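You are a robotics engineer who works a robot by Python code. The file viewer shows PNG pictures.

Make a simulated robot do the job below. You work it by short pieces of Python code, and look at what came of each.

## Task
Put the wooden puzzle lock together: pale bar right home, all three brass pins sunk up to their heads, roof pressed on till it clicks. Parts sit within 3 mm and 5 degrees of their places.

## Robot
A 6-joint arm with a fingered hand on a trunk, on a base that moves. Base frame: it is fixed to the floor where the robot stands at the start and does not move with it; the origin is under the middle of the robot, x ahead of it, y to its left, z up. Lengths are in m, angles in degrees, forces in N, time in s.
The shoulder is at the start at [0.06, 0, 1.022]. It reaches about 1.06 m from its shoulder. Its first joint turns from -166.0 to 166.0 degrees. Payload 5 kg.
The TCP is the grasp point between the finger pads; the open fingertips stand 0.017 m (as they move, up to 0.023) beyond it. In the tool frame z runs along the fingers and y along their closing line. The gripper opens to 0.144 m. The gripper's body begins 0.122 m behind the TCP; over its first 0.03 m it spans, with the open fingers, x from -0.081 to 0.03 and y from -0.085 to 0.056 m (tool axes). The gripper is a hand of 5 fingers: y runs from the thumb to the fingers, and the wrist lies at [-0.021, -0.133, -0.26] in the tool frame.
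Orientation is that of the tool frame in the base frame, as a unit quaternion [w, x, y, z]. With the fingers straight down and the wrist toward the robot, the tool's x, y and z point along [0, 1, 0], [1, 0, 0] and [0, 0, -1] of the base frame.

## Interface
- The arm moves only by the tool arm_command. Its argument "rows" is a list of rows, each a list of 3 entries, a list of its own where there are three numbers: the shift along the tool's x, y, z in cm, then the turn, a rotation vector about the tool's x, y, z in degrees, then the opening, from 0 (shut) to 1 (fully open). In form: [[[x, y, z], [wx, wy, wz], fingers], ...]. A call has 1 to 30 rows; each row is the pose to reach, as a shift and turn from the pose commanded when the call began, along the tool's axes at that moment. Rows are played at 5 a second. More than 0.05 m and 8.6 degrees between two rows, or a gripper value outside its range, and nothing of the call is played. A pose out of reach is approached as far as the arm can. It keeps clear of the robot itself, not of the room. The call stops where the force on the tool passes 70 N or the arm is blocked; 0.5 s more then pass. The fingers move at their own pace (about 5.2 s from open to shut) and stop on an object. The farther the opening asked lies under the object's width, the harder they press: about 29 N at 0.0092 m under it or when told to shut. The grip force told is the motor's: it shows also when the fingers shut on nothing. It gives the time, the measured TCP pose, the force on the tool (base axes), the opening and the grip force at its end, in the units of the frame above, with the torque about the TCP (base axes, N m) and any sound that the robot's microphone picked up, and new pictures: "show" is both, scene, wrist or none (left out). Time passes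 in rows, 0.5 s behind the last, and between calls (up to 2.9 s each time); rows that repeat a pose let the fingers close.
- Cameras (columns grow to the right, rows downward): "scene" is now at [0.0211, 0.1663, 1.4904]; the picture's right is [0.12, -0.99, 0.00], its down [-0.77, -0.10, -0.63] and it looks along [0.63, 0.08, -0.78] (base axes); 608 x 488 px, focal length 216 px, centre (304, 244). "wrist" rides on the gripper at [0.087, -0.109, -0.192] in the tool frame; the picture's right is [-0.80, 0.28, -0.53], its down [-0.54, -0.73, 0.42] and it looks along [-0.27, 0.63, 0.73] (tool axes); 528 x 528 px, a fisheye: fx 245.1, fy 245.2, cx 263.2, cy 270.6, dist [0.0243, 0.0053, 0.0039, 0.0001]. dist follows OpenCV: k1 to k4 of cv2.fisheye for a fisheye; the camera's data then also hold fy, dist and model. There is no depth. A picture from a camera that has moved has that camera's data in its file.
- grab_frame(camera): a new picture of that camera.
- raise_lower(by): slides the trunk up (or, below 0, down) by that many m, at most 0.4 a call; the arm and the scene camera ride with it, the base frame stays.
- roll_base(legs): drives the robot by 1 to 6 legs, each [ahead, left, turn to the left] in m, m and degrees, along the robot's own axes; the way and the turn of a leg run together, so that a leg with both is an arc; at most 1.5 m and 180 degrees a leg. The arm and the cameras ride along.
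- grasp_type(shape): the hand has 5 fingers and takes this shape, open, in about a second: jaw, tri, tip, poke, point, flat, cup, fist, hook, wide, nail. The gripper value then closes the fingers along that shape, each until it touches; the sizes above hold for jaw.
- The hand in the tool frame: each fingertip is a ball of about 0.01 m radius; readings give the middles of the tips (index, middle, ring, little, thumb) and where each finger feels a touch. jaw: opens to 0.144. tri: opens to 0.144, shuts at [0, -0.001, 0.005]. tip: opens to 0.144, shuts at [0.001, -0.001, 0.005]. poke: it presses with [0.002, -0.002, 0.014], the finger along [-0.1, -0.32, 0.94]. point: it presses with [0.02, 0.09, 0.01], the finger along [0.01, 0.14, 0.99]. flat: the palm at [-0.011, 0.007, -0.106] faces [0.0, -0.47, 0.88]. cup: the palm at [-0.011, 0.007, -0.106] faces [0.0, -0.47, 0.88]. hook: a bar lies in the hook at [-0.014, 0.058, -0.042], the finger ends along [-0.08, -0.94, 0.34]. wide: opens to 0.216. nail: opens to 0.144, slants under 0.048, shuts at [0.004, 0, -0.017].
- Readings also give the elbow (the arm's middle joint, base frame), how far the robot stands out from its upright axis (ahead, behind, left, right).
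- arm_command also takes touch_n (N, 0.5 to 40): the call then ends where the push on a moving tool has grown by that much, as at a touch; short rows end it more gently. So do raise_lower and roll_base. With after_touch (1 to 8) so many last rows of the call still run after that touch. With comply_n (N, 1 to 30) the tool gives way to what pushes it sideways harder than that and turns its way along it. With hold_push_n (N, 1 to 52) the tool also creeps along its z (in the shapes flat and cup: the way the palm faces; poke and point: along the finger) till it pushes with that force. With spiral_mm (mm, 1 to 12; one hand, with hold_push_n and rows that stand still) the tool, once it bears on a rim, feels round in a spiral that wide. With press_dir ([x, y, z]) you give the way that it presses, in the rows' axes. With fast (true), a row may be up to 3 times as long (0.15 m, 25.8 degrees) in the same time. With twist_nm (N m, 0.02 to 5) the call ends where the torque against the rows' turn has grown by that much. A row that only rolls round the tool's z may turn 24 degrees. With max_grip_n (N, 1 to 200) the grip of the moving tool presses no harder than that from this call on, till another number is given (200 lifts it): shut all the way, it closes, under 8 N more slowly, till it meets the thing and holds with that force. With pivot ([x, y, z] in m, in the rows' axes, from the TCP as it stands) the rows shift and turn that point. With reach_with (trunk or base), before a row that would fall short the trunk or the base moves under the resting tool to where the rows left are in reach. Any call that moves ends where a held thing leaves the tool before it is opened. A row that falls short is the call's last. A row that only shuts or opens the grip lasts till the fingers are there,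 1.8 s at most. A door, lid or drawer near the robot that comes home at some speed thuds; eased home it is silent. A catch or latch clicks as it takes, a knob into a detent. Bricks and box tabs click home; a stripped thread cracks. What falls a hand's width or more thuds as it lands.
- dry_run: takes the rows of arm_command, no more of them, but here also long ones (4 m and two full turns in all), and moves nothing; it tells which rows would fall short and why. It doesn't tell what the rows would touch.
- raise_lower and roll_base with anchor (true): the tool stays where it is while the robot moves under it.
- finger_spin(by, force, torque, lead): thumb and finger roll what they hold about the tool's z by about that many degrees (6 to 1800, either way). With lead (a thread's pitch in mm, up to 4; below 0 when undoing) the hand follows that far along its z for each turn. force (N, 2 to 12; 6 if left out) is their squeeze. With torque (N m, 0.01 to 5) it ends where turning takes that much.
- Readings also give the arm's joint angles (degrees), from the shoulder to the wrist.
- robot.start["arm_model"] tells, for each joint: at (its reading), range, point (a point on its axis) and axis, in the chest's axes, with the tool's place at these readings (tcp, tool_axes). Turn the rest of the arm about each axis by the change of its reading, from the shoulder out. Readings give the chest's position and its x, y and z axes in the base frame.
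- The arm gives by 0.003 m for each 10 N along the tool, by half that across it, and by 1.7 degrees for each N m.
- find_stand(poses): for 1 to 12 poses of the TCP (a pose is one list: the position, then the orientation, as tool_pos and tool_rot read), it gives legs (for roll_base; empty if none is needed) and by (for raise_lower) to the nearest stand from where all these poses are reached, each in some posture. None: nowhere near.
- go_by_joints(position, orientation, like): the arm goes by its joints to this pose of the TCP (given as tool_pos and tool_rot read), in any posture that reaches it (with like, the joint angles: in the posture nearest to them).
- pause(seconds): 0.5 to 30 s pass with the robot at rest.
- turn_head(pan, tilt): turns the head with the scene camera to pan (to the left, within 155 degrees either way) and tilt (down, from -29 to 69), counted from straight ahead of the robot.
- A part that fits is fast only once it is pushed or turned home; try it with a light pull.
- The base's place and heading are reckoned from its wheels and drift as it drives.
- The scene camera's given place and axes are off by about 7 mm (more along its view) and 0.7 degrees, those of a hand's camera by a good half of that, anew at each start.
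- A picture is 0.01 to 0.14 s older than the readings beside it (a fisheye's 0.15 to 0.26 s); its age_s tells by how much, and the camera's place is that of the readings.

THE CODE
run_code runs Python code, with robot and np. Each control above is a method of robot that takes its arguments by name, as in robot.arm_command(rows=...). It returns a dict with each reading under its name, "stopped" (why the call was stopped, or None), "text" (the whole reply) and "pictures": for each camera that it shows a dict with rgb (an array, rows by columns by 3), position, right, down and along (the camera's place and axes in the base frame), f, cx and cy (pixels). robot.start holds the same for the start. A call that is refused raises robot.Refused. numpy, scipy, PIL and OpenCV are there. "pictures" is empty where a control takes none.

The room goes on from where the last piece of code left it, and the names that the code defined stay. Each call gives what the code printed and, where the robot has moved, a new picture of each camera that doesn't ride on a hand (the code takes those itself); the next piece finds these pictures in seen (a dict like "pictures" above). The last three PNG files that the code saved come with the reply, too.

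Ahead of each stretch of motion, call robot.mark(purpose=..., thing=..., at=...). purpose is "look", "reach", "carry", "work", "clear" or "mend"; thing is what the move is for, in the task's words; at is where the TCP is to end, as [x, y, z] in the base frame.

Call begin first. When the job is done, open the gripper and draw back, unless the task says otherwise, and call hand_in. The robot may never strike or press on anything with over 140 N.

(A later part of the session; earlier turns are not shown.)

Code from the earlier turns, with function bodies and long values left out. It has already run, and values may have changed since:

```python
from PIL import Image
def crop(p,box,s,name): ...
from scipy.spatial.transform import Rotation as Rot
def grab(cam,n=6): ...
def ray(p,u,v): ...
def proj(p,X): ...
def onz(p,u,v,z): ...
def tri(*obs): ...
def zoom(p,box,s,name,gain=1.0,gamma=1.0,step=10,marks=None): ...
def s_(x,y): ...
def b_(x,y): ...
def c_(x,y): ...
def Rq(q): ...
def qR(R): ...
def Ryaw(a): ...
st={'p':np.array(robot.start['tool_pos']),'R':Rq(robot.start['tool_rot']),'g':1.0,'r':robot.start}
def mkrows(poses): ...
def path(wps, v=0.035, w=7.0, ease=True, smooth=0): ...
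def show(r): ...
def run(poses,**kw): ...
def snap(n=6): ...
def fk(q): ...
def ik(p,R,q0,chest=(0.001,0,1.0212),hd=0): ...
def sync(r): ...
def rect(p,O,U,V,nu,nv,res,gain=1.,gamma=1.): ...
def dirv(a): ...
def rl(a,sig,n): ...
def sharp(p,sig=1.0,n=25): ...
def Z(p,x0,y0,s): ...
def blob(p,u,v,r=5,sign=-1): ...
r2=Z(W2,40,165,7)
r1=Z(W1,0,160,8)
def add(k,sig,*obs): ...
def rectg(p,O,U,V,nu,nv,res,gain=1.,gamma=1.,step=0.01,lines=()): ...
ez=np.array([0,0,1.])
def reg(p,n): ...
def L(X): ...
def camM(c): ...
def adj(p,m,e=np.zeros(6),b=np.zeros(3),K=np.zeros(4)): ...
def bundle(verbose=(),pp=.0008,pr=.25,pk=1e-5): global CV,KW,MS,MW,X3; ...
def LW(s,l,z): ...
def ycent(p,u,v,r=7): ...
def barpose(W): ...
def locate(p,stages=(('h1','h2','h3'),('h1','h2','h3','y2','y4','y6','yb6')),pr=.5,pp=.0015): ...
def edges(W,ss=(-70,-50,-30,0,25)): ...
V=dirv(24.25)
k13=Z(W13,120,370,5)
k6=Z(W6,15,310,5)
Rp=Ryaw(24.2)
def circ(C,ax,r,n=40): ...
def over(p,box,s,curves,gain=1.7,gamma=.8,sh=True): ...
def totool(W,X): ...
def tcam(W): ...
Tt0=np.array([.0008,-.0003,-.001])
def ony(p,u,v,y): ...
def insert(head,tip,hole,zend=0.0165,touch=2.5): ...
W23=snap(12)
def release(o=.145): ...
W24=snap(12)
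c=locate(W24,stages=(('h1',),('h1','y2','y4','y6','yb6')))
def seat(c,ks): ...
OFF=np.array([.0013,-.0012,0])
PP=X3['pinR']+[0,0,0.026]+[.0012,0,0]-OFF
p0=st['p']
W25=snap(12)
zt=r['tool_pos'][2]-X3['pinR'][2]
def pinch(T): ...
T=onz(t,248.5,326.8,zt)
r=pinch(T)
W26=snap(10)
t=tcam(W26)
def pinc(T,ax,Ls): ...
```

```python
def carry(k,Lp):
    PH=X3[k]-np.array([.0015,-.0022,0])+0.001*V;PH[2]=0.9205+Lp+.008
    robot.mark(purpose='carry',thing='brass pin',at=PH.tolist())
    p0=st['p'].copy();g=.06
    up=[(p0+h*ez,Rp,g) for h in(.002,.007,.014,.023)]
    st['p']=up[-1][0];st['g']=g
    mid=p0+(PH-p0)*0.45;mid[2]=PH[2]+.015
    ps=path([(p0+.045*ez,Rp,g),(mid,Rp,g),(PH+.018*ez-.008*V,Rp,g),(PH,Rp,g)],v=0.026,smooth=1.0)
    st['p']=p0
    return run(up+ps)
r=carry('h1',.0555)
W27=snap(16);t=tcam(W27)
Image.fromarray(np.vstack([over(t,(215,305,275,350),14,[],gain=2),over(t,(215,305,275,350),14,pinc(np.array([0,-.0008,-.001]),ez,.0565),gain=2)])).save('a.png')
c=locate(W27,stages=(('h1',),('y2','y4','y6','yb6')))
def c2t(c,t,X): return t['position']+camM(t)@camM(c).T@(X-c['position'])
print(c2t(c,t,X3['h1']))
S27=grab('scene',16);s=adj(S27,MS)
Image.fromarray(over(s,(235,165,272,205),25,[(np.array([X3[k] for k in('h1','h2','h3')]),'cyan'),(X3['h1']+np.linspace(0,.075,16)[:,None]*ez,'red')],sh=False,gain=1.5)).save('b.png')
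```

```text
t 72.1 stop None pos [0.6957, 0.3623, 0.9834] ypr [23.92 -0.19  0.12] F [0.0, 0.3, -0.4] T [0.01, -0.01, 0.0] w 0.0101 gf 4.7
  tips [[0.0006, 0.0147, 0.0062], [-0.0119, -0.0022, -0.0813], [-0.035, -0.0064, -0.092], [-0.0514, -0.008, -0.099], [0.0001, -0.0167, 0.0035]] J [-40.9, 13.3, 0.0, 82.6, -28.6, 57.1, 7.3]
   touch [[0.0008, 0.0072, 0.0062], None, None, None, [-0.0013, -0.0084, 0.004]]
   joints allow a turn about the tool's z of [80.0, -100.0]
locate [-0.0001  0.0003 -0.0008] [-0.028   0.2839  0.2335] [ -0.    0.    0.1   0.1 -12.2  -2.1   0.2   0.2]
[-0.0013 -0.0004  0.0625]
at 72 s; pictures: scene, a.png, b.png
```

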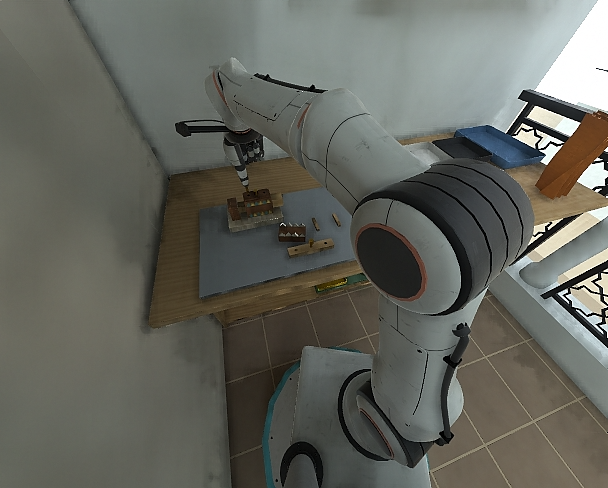

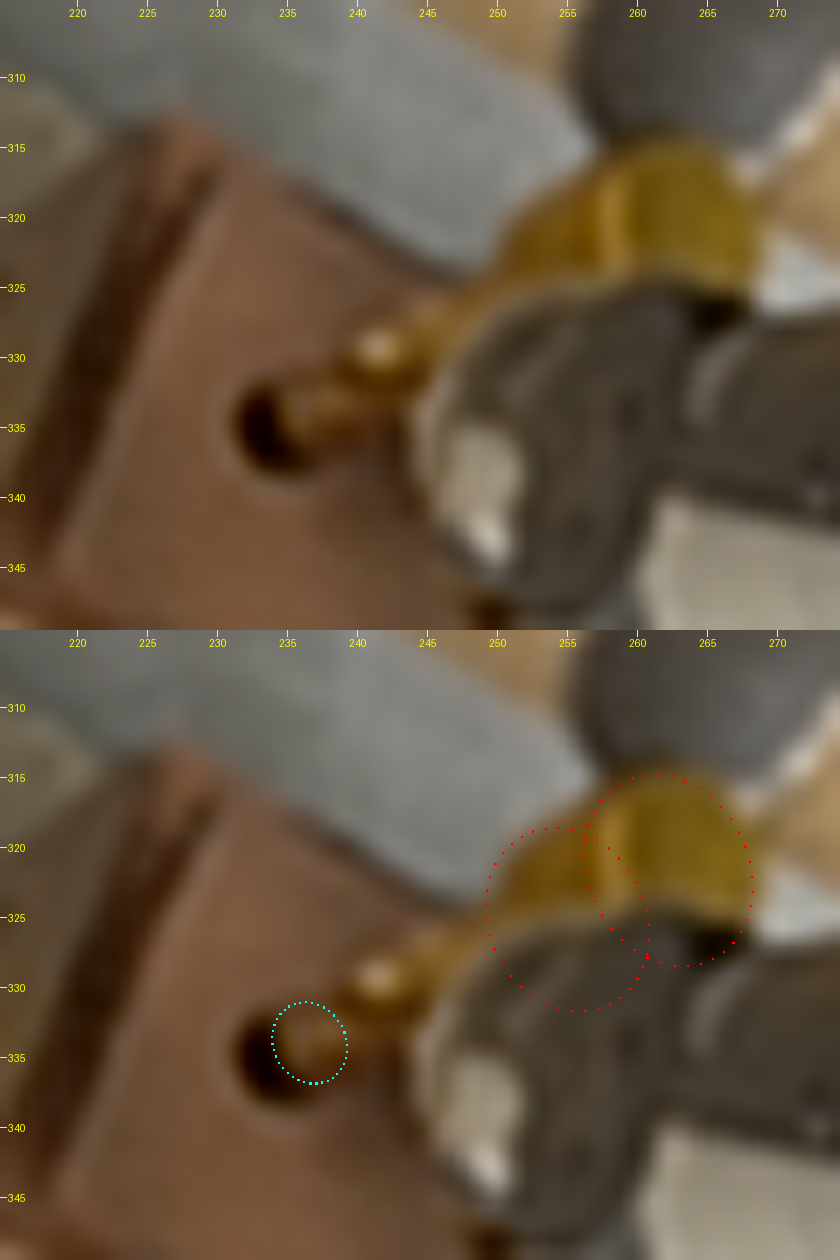

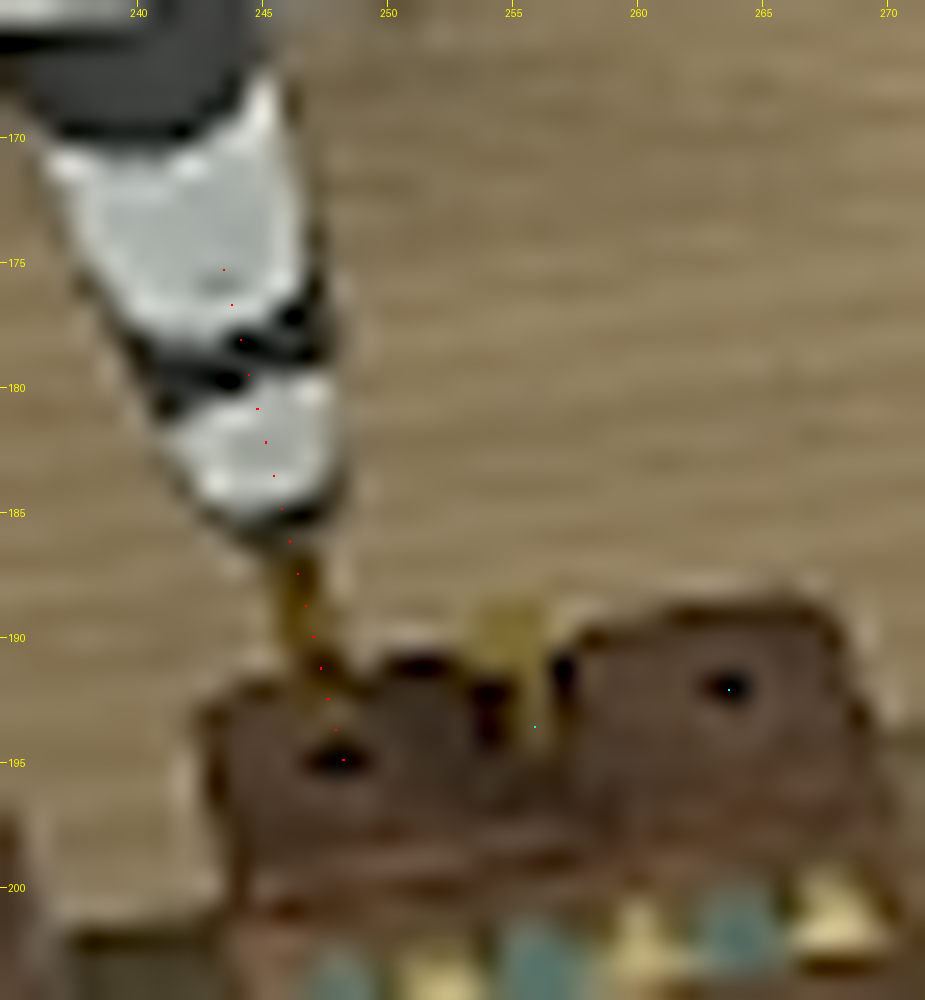

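```python
hole=onz(t,234.4,335.1,.0628);tip=onz(t,236.8,333.9,.0555);print(hole,tip)
def insert(head,tip,hole,zend=0.0165,touch=2.5,g=.06):
    ax=(tip-head)/np.linalg.norm(tip-head)
    down=st['R'].inv().apply([0,0,-1.])
    rv=np.cross(ax,down);Rn=st['R']*Rot.from_rotvec(rv)
    Hw=st['p']+st['R'].apply(hole);h0=(st['p']+st['R'].apply(tip))[2]-Hw[2]
    hend=zend-tip[2]
    hs=[h0-.001,h0-.003]
    while hs[-1]>-0.004: hs.append(hs[-1]-.0025)
    while hs[-1]>hend+.006: hs.append(hs[-1]-.005)
    hs+=[(hs[-1]+2*hend)/3,hend]
    ps=[(Hw+h*ez-Rn.apply(tip),Rn,g) for h in hs]
    robot.mark(purpose='carry',thing='brass pin',at=ps[-1][0].tolist())
    print('turn',np.degrees(rv),len(ps),ps[-1][0])
    st['goal']=ps[-1]
    return run(ps,touch_n=touch)
r=insert(np.array([-.0002,-.0007,-.001]),tip,hole+[-.0003,0,0])
W28=snap(12)
zoom(W28,(160,240,320,400),6,'b.png',1.7,0.85)
```

```text
[-0.0005 -0.0003  0.0628] [-0.0002 -0.0006  0.0555]
turn [ 0.114  -0.0492  0.    ] 14 [0.695  0.3659 0.9377]
t 76.2 stop None pos [0.6977, 0.3639, 0.9401] ypr [23.92 -0.19  0.12] F [-0.5, -0.5, 0.0] T [-0.03, 0.04, 0.0] w 0.0102 gf 5.3
  tips [[0.0006, 0.0147, 0.0062], [-0.0118, -0.0043, -0.0798], [-0.0363, -0.0074, -0.0907], [-0.0518, -0.0087, -0.0976], [0.0002, -0.0179, 0.0055]] J [-40.8, 13.9, 0.0, 88.0, -27.9, 50.0, 11.4]
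   touch [[-0.0004, 0.007, 0.0055], None, None, None, [-0.0002, -0.008, 0.0046]]
   joints allow a turn about the tool's z of [90.0, -100.0]
at 76 s; pictures: scene, b.png
```

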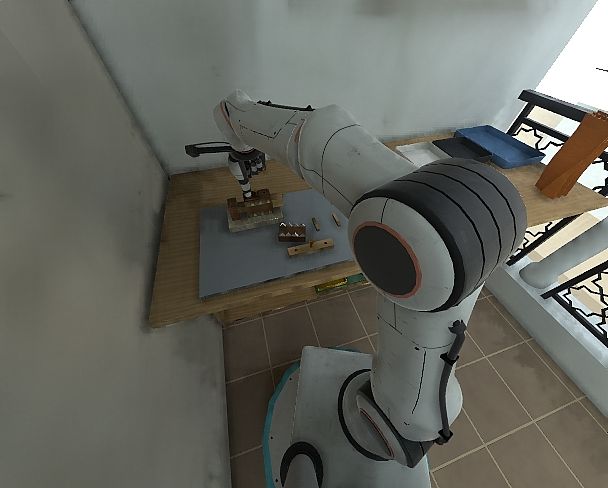

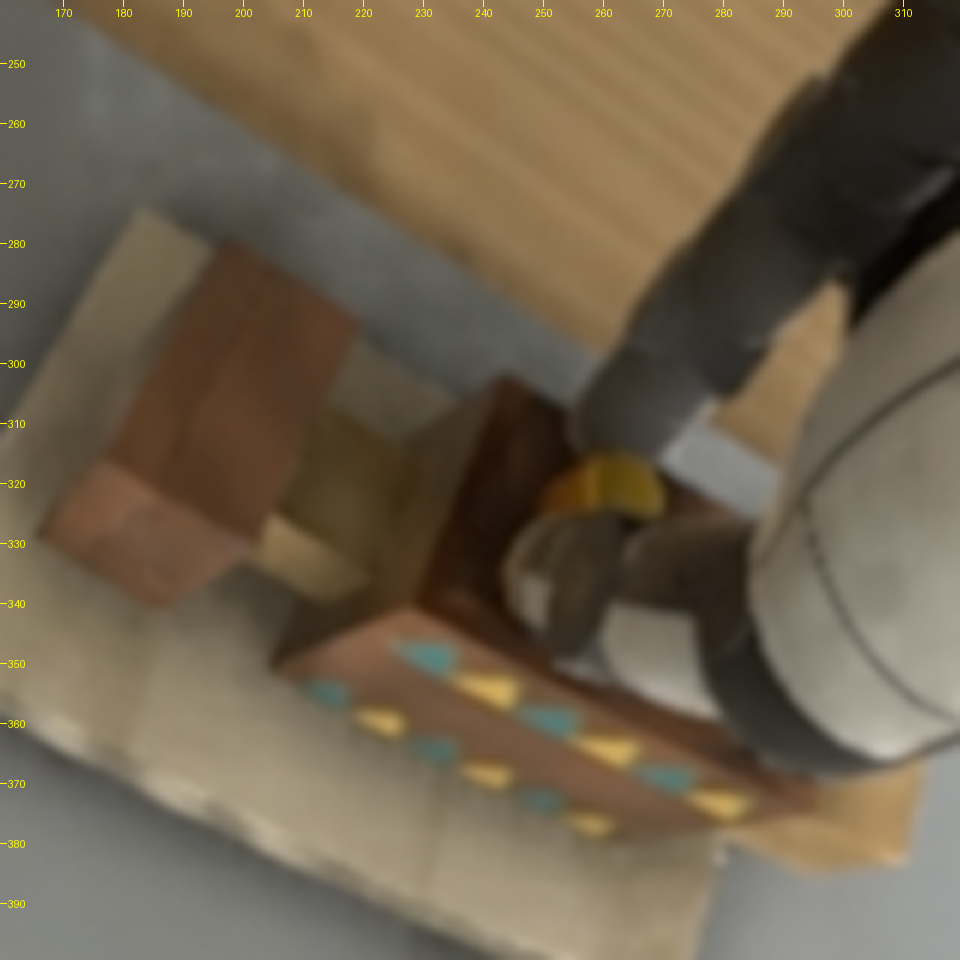

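```python
r=release()
W29=snap(12)
c=locate(W29,stages=(('y2',),('y2','y4','yb6')))
Image.fromarray(np.vstack([over(c,(215,300,285,350),12,[],gain=2),over(c,(215,300,285,350),12,seat(c,['h1','h2']),gain=2)])).save('a.png')
OFF=np.array([.002,-.002,0])
PP=X3['pinM']+[0,0,0.026]+[.0012,0,0]-OFF
robot.mark(purpose='reach',thing='brass pin',at=PP.tolist())
p0=st['p'];
r=run(path([(p0+(PP-p0)*[.3,.3,0]+.004*ez,Rp,.145),(PP+[.006,.012,.016],Rp,.145),(PP,Rp,.145)],v=0.03,smooth=1.5))
W30=snap(12);t=tcam(W30)
zt=r['tool_pos'][2]-X3['pinM'][2]
Image.fromarray(np.vstack([over(t,(220,300,280,345),14,[]),over(t,(220,300,280,345),14,pinc(np.array([0,0,zt]),ez,X3['pinM'][2]-.836))])).save('b.png')
```

```text
t 78.6 stop None pos [0.6959, 0.3633, 0.9646] ypr [23.92 -0.25  0.03] F [1.0, 0.0, -0.1] T [-0.02, -0.01, 0.02] w 0.0207 gf 0.0
  tips [[0.0018, 0.0201, 0.0061], [-0.0118, -0.0048, -0.0674], [-0.036, -0.0095, -0.0789], [-0.0517, -0.0123, -0.0882], [0.0005, -0.0224, 0.0048]] J [-40.8, 13.4, 0.0, 85.1, -28.2, 53.8, 9.1]
   joints allow a turn about the tool's z of [80.0, -100.0]
locate [-0.0009  0.0007 -0.0004] [0.154  0.1746 0.2671] [-0.2  0.  -0.1  0.1  0.2 -0.1]
t 82.0 stop None pos [0.5714, 0.1382, 0.8926] ypr [23.92 -0.29  0.19] F [0.4, -0.1, 0.5] T [0.0, 0.01, 0.05] w 0.0207 gf 0.1
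  tips [[0.0018, 0.0201, 0.0061], [-0.0118, -0.0048, -0.0674], [-0.036, -0.0095, -0.0789], [-0.0517, -0.0123, -0.0882], [0.0005, -0.0224, 0.0048]] J [-23.8, -22.0, 0.0, 131.7, -9.5, 38.3, -10.3]
   joints allow a turn about the tool's z of [0.0, 0.0]
at 82 s; pictures: scene, a.png, b.png
```

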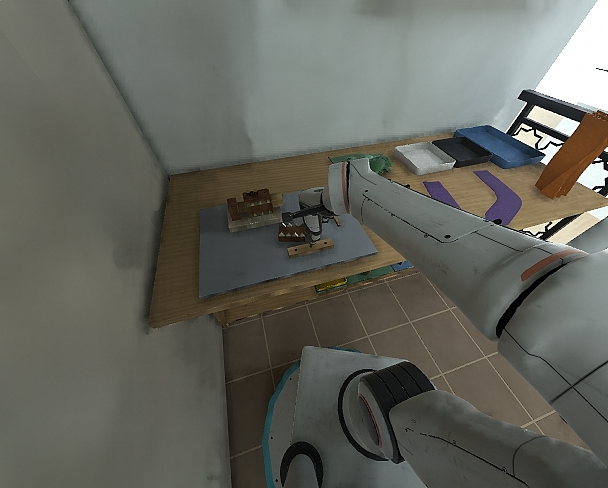

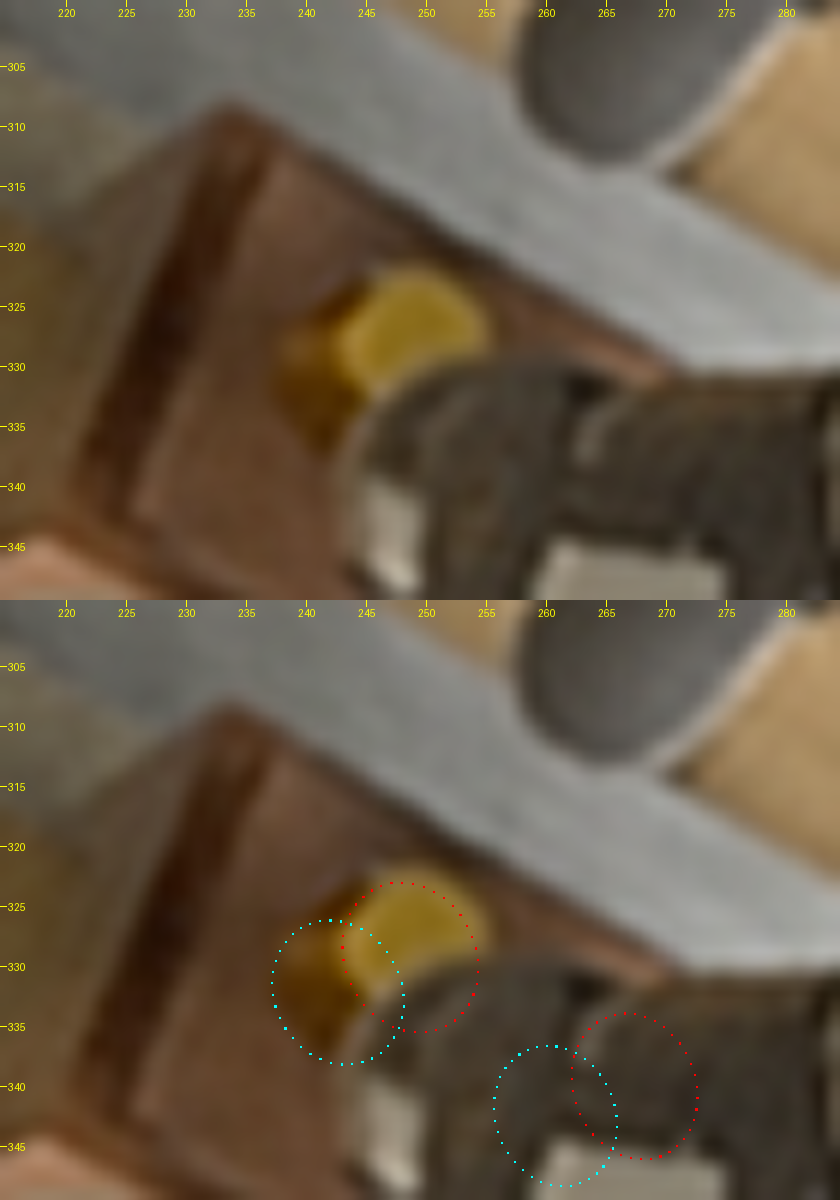

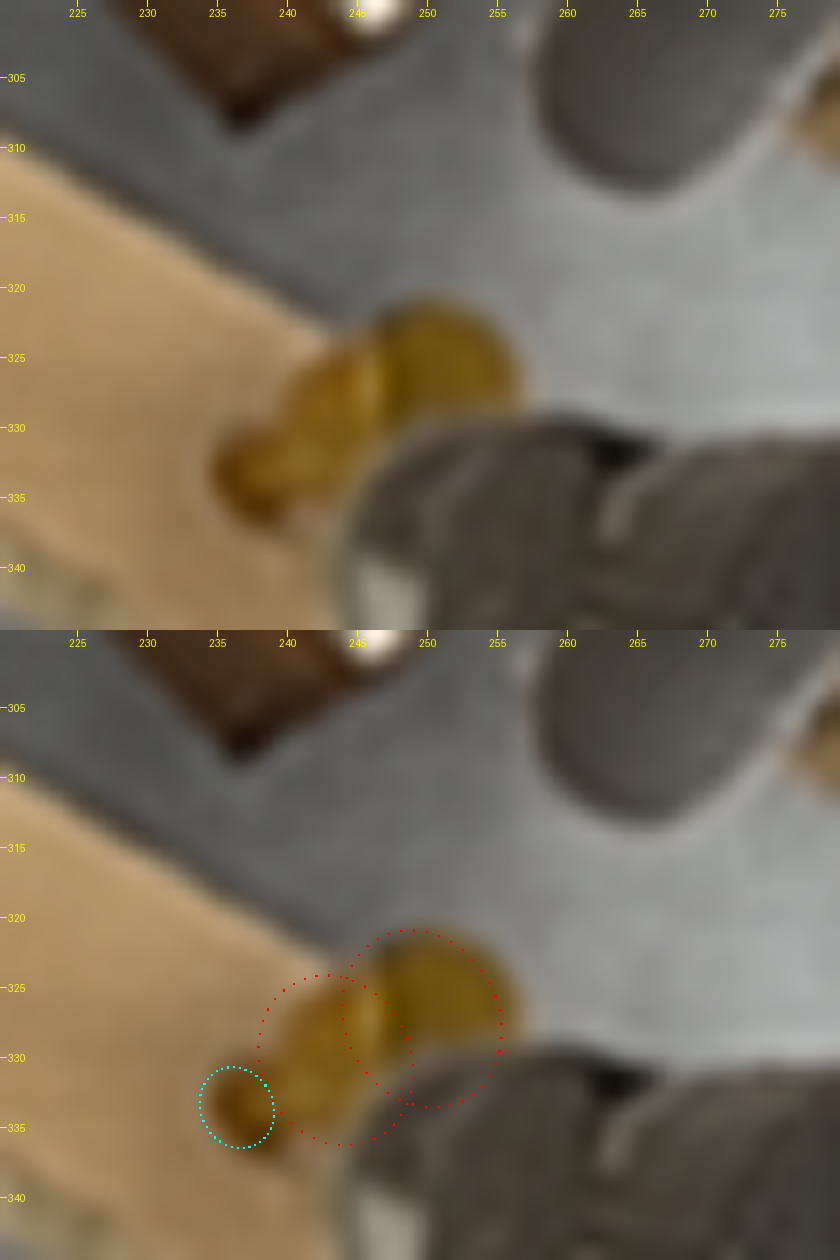

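```python
c=locate(W30,stages=(('y6',),('h3','y2','y4','y6','yb6')))
u,v=proj(c,X3['h2']).astype(int)
Image.fromarray(np.vstack([over(c,(u-35,v-30,u+35,v+25),10,[],gain=2),over(c,(u-35,v-30,u+35,v+25),10,seat(c,['h1','h2']),gain=2)])).save('b.png')
T=onz(t,250.8,327.3,zt);print(T)
r=pinch(T+[-.0005,0,0])
W31=snap(10);t=tcam(W31)
Image.fromarray(np.vstack([over(t,(225,295,285,345),12,[]),over(t,(225,295,285,345),12,pinc(Tt0,ez,.032))])).save('a.png')
```

```text
locate [ 0.0001  0.0002 -0.0001] [0.0118 0.1309 0.0965] [-0.3  0.1  0.1 -0.1  0.  -0.   0.1 -0.  -0.   0.1]
[-0.0012  0.0006  0.0248]
t 84.6 stop None pos [0.5733, 0.1366, 0.8674] ypr [23.92 -0.25  0.03] F [-0.6, -1.5, 0.1] T [-0.01, -0.01, 0.01] w 0.0132 gf 5.6
  tips [[0.0006, 0.016, 0.0049], [-0.0125, -0.0053, -0.076], [-0.035, -0.0083, -0.0868], [-0.0504, -0.0097, -0.0954], [0.0008, -0.0159, 0.0045]] J [-23.4, -20.2, 0.0, 134.0, -7.6, 33.4, -9.8]
   mean force [0.28, 0.07, -0.17]
   touch [[0.0016, 0.0073, 0.0048], None, None, None, [0.0009, -0.0068, 0.0047]]
   joints allow a turn about the tool's z of [0.0, 0.0]
at 85 s; pictures: scene, b.png, a.png
```

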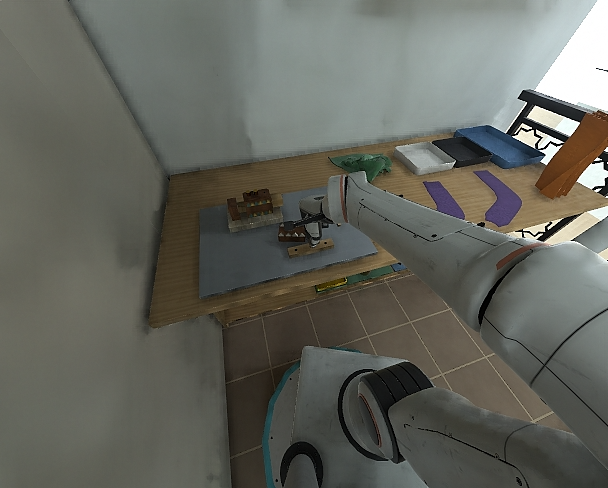

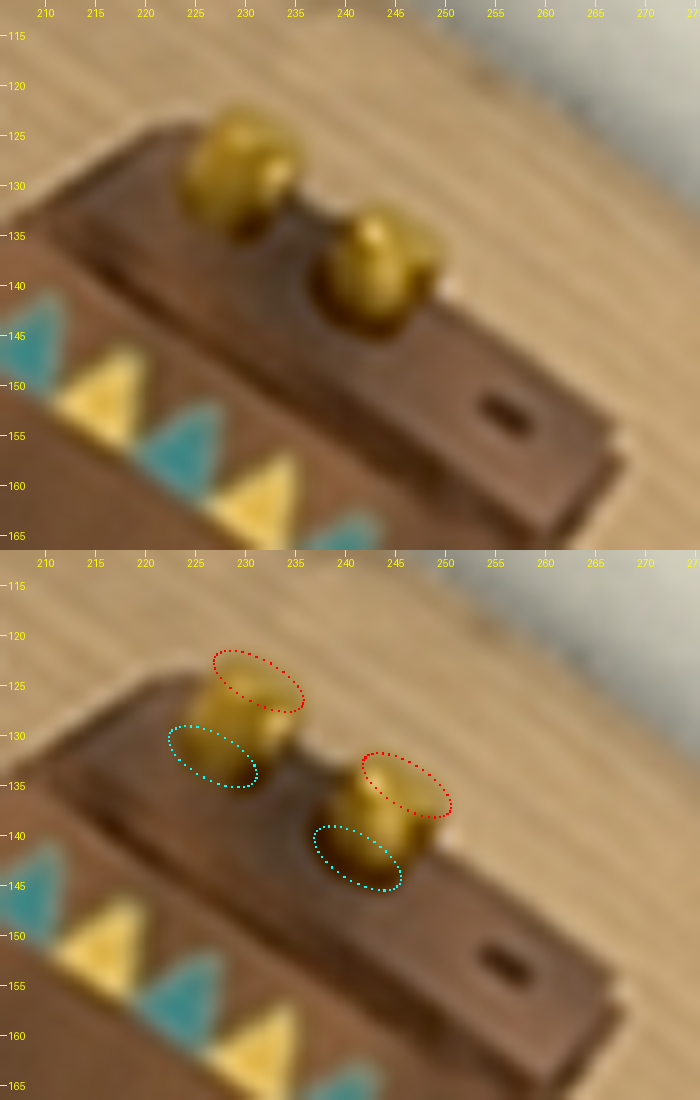

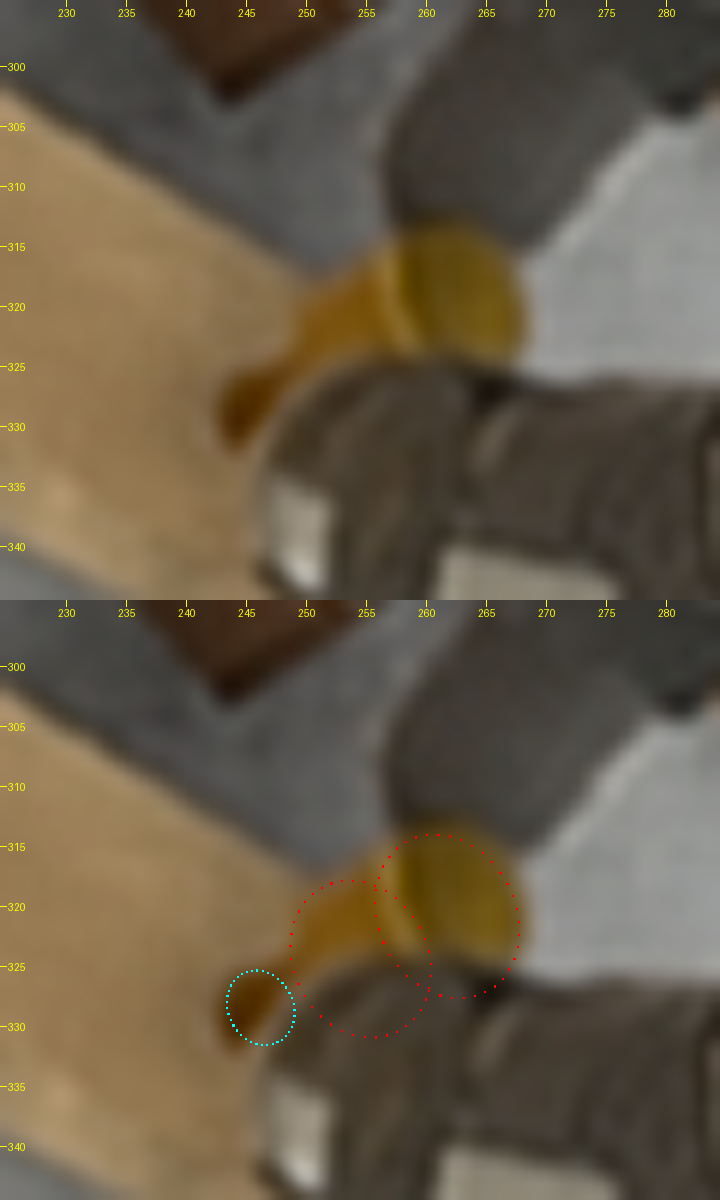

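```python
r=carry('h3',.0475)
W32=snap(16);t=tcam(W32)
Image.fromarray(np.vstack([over(t,(215,305,275,350),14,[],gain=2),over(t,(215,305,275,350),14,pinc(np.array([.001,.0003,-.001]),ez,.0485),gain=2)])).save('a.png')
c=locate(W32,stages=(('y4',),('y2','y4','y6','yb6')))
print(c2t(c,t,X3['h3']))
S32=grab('scene',16);s=adj(S32,MS)
Image.fromarray(over(s,(240,165,277,205),25,[(np.array([X3[k] for k in('h1','h2','h3')]),'cyan'),(X3['h3']+np.linspace(0,.075,16)[:,None]*ez,'red')],sh=False,gain=1.5)).save('b.png')
```

```text
t 89.3 stop None pos [0.7171, 0.3171, 0.9759] ypr [23.92 -0.19  0.12] F [-0.6, 0.4, 0.0] T [0.0, -0.01, -0.02] w 0.0132 gf 6.5
  tips [[0.0006, 0.016, 0.0049], [-0.0113, -0.0029, -0.0828], [-0.0362, -0.0075, -0.0926], [-0.0531, -0.0081, -0.1002], [0.0008, -0.0159, 0.0045]] J [-35.4, 11.4, 0.0, 85.9, -23.7, 53.9, 1.4]
   touch [[0.0011, 0.008, 0.0054], None, None, None, [0.0011, -0.0064, 0.0037]]
   joints allow a turn about the tool's z of [90.0, -100.0]
locate [-0.0003  0.0002 -0.0001] [0.1125 0.044  0.0718] [-0.   0.  -0.   0.   0.   0.   0.  -0.1]
[-0.0022 -0.0019  0.0549]
at 89 s; pictures: scene, a.png, b.png
```

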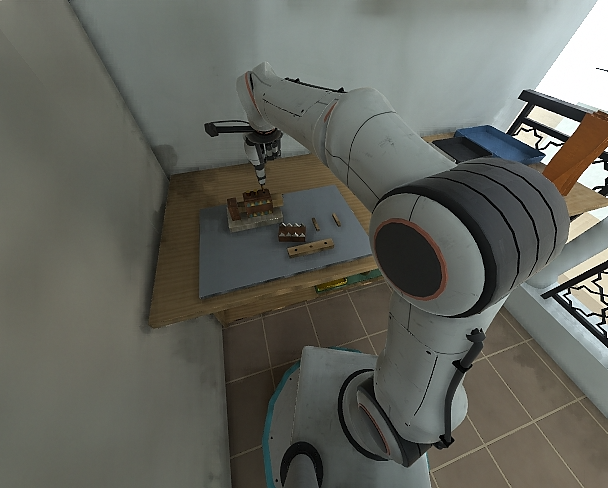

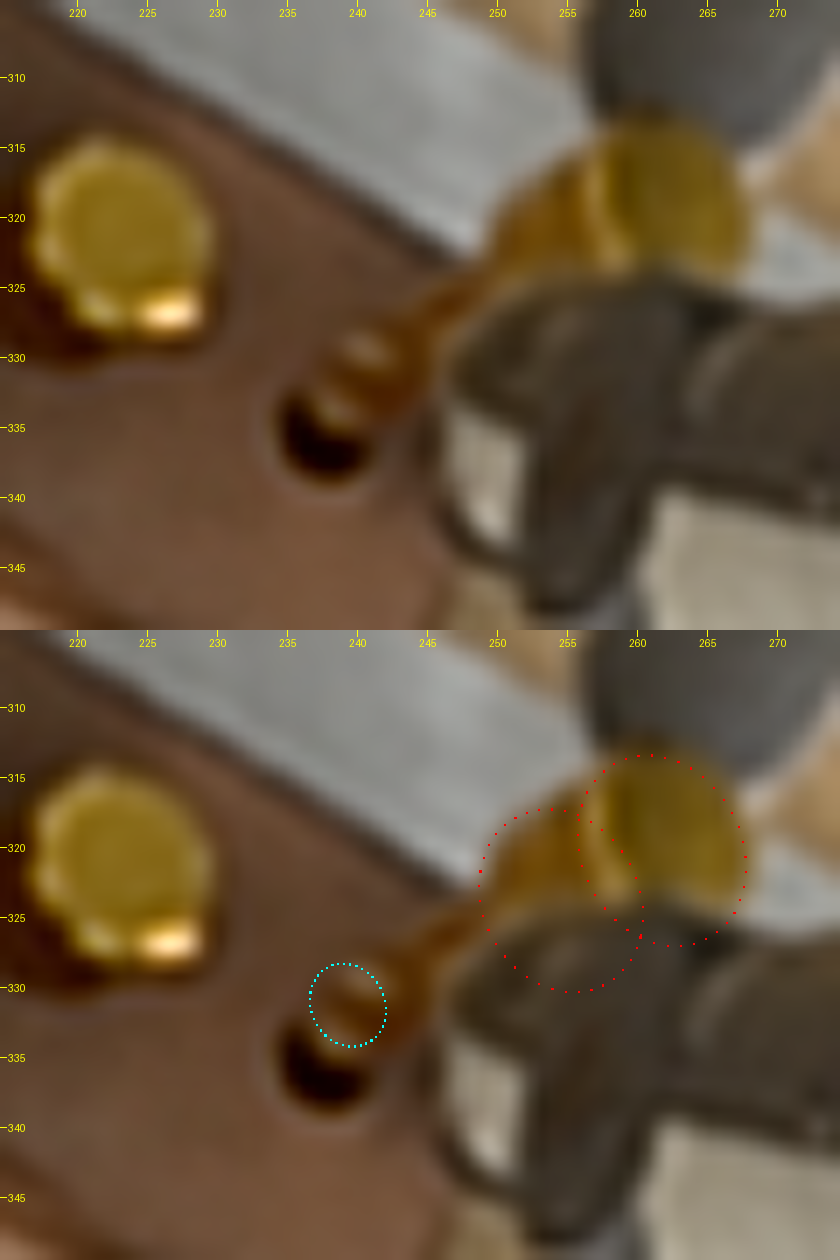

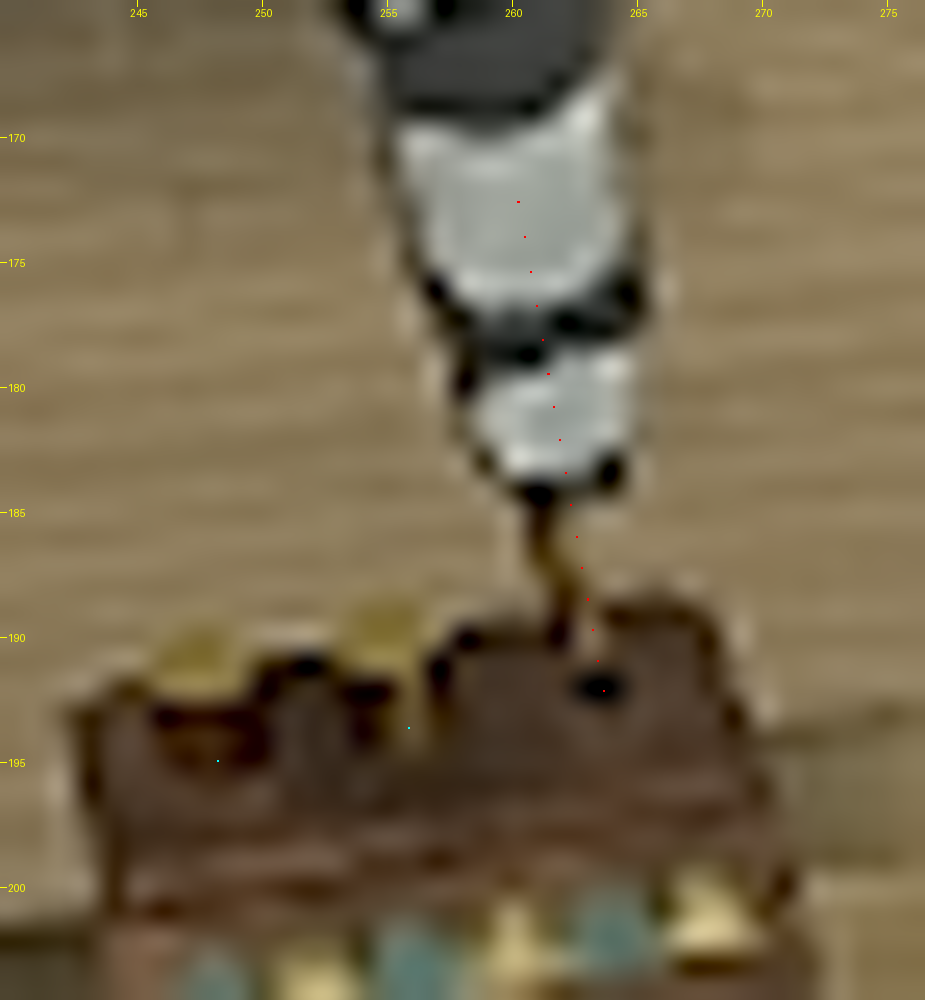

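```python
hole=onz(t,237.8,335.3,.0551);tip=onz(t,239.5,332.2,.0475);print(hole,tip)
r=insert(np.array([.001,.0005,-.001]),tip,hole)
W33=snap(12)
zoom(W33,(160,240,320,400),6,'b.png',1.7,0.85)
```

```text
[-0.0018 -0.0017  0.0551] [ 0.0004 -0.0006  0.0475]
turn [-1.3203  0.6691  0.    ] 12 [0.715  0.3152 0.9374]
t 92.0 stop None pos [0.7157, 0.3125, 0.9382] ypr [24.17 -1.41  0.78] F [-0.3, -0.1, -0.5] T [0.02, 0.01, 0.01] w 0.0132 gf 5.7
  tips [[0.0006, 0.016, 0.0049], [-0.0113, -0.0029, -0.0828], [-0.0362, -0.0075, -0.0926], [-0.0531, -0.0081, -0.1002], [0.0008, -0.0159, 0.0045]] J [-35.0, 10.4, 0.0, 93.0, -21.7, 45.3, 4.9]
   touch [[0.0011, 0.0085, 0.0048], None, None, None, [0.0012, -0.0069, 0.0039]]
   joints allow a turn about the tool's z of [100.0, -110.0]
at 92 s; pictures: scene, b.png
```

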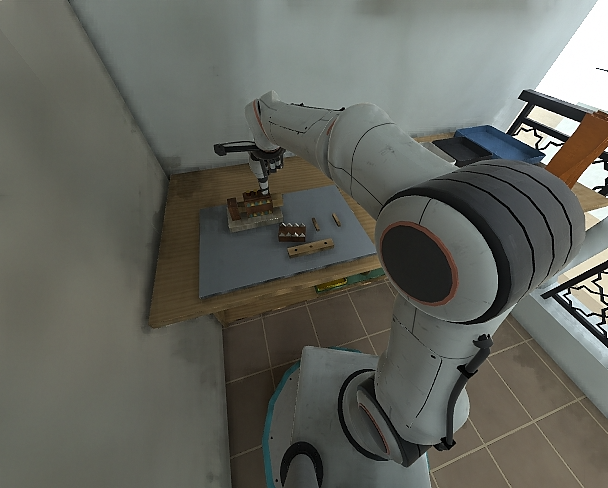

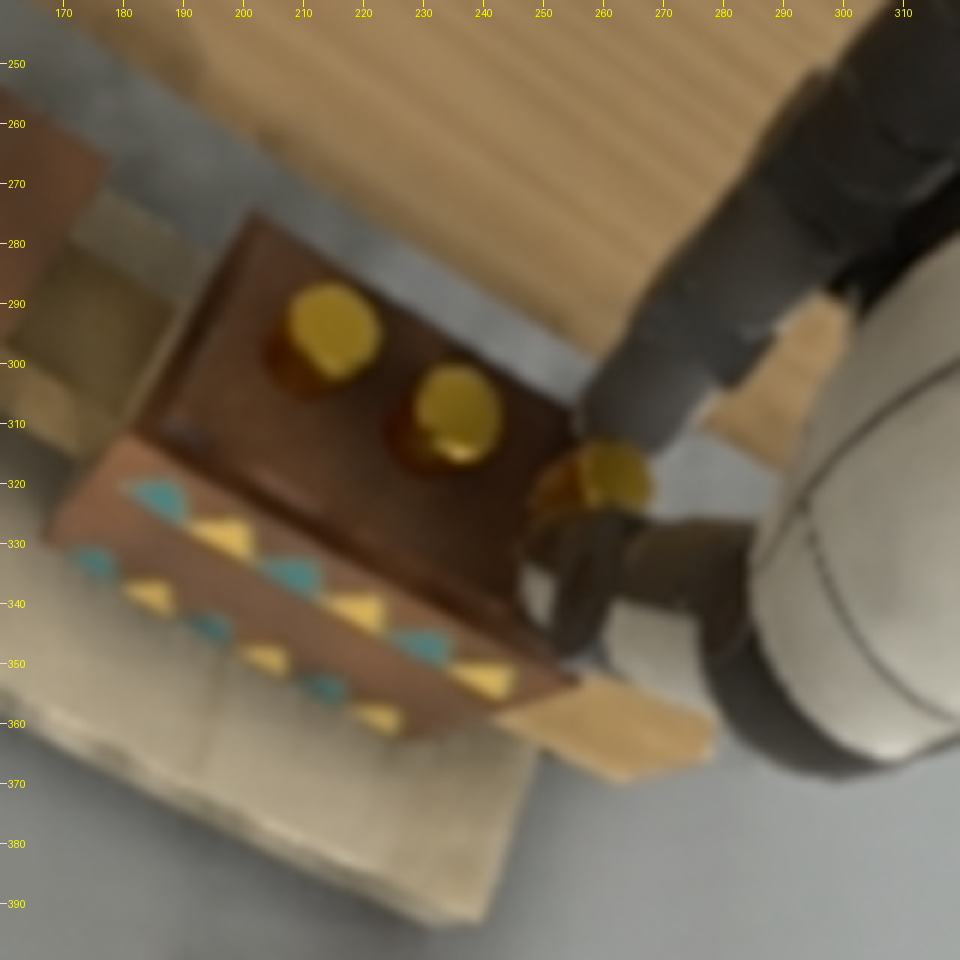

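```python
r=release(.17)
W34=snap(12)
c=locate(W34,stages=(('y4',),('y2','y4','y6','yb6')))
Image.fromarray(np.vstack([over(c,(190,290,275,345),10,[],gain=2),over(c,(190,290,275,345),10,seat(c,['h1','h2','h3']),gain=2)])).save('a.png')
def seg(a,b,n=14): return np.linspace(a,b,n)
def boxc(C,Rm,hx,hy,z0,z1,col='red'):
    out=[]
    cs=[(-hx,-hy),(hx,-hy),(hx,hy),(-hx,hy)]
    for i in range(4):
        a,b=cs[i],cs[(i+1)%4]
        out+=[seg([*a,z0],[*b,z0],24),seg([*a,z1],[*b,z1],24),seg([*a,z0],[*a,z1],8)]
    return [(np.vstack(out)@Rm.T+C,col)]
def Rz(a): return Rot.from_euler('z',a,degrees=True).as_matrix()
add('roofBLt',.7,k6(271,57),k13(300,96),r1(212,135));add('roofFLt',.8,k6(64,218),r1(44,295));add('roofBRt',.8,k6(581,436),k13(565,312),r2(700,445));add('roofFRt',.8,k6(388,632),k13(446,483),r2(432,452))
bundle(['roofBLt','roofFLt','roofBRt','roofFRt','roofFRb','roofBRb','h2'])
RC=np.mean([X3[k] for k in['roofBLt','roofFLt','roofBRt','roofFRt']],0);d=X3['roofBLt']+X3['roofFLt']-X3['roofBRt']-X3['roofFRt'];ar=np.degrees(np.arctan2(d[1],d[0]));print(RC,ar,np.linalg.norm(d)/2)
ims=[]
for n in('W2','W3','W6','W13'):
    c=CV[n];u,v=proj(c,RC).astype(int)
    ims.append(over(c,(u-60,v-60,u+60,v+60),5,boxc(RC,Rz(ar),.045,.025,.8185-RC[2],0)))
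Image.fromarray(np.vstack([np.hstack(ims[:2]),np.hstack(ims[2:])])).save('b.png')
```

```text
t 94.4 stop None pos [0.7148, 0.3129, 0.9638] ypr [23.98 -1.47  0.68] F [-0.1, -0.6, 0.2] T [0.01, 0.0, -0.02] w 0.0241 gf 0.1
  tips [[0.0013, 0.0227, 0.0062], [-0.0129, -0.0065, -0.0676], [-0.0354, -0.0106, -0.0794], [-0.0514, -0.0105, -0.0884], [-0.0007, -0.0232, 0.0036]] J [-35.0, 9.8, 0.0, 90.2, -22.3, 49.3, 3.1]
   joints allow a turn about the tool's z of [100.0, -110.0]
locate [-0.0008  0.0005 -0.001 ] [0.3476 0.3898 0.2862] [ 0.   0.1 -0.1  0.  -0.1 -0.   0.1 -0.1]
MW [-0.0004 -0.001  -0.0092] [-0.0064  0.0252 -0.1358] sd [0.001  0.001  0.0017] MS [ 0.0038  0.0024 -0.002 ] [-0.0092 -0.1454 -0.3243] base [-0.0021 -0.0007 -0.0004] K [-0.  0. -0.  0.] [0. 0. 0. 0.] cost 39.5 239
W0 [-0.0001 -0.      0.0006] [ 0.0085 -0.0485 -0.0212]
W1 [ 0.0002  0.0004 -0.0002] [-0.0055  0.0759 -0.1521]
W2 [-0.0002 -0.0001 -0.0003] [-0.1043  0.0582  0.0495]
W3 [ 0.0001  0.0003 -0.0001] [ 0.0662 -0.1689 -0.1496]
S0 [ 0.  0. -0.] [ 0.0017 -0.0331  0.0504]
S1 [-0.0001 -0.0001  0.    ] [-0.0125  0.0329 -0.0077]
W4 [ 0.0001 -0.0001  0.0003] [ 0.0219 -0.0307  0.0161]
W6 [-0.0002 -0.0011 -0.0001] [-0.2846  0.04    0.9022]
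W7 [ 0.      0.0003 -0.0001] [ 0.1147 -0.0339  0.0152]
W13 [ 0.0001  0.0002 -0.    ] [ 0.2774 -0.0141 -0.2187]
h2 [0.7053 0.3402 0.9203] [0.0013 0.0012 0.0018] [('W0', 0.1), ('W2', 0.2), ('W3', 0.1), ('S0', 0.1), ('S1', 0.1), ('W6', 0.1), ('W7', 0.1), ('W13', 0.0)]
roofFRb [0.6025 0.1588 0.8189] [0.0012 0.0014 0.0022] [('W2', 0.4), ('W1', 0.3), ('W3', 0.1), ('W0', 0.6), ('S1', 0.2)]
roofBRb [0.6526 0.1649 0.8185] [0.0012 0.0018 0.0026] [('W2', 0.1), ('W1', 0.4), ('W3', 0.3)]
roofBLt [0.6418 0.2539 0.8438] [0.0013 0.0013 0.0028] [('W6', 0.9), ('W13', 1.0), ('W1', 2.4)]
roofFLt [0.5925 0.2487 0.8444] [0.0013 0.0015 0.0026] [('W6', 0.1), ('W1', 0.2)]
roofBRt [0.6529 0.1654 0.8451] [0.0012 0.0011 0.0023] [('W6', 0.3), ('W13', 1.1), ('W2', 0.5)]
roofFRt [0.6015 0.1584 0.8461] [0.0012 0.0011 0.0022] [('W6', 0.2), ('W13', 0.4), ('W2', 0.3)]
[0.6222 0.2066 0.8448] 96.40142057704307 0.09002906816416012
at 94 s; pictures: scene, a.png, b.png
```

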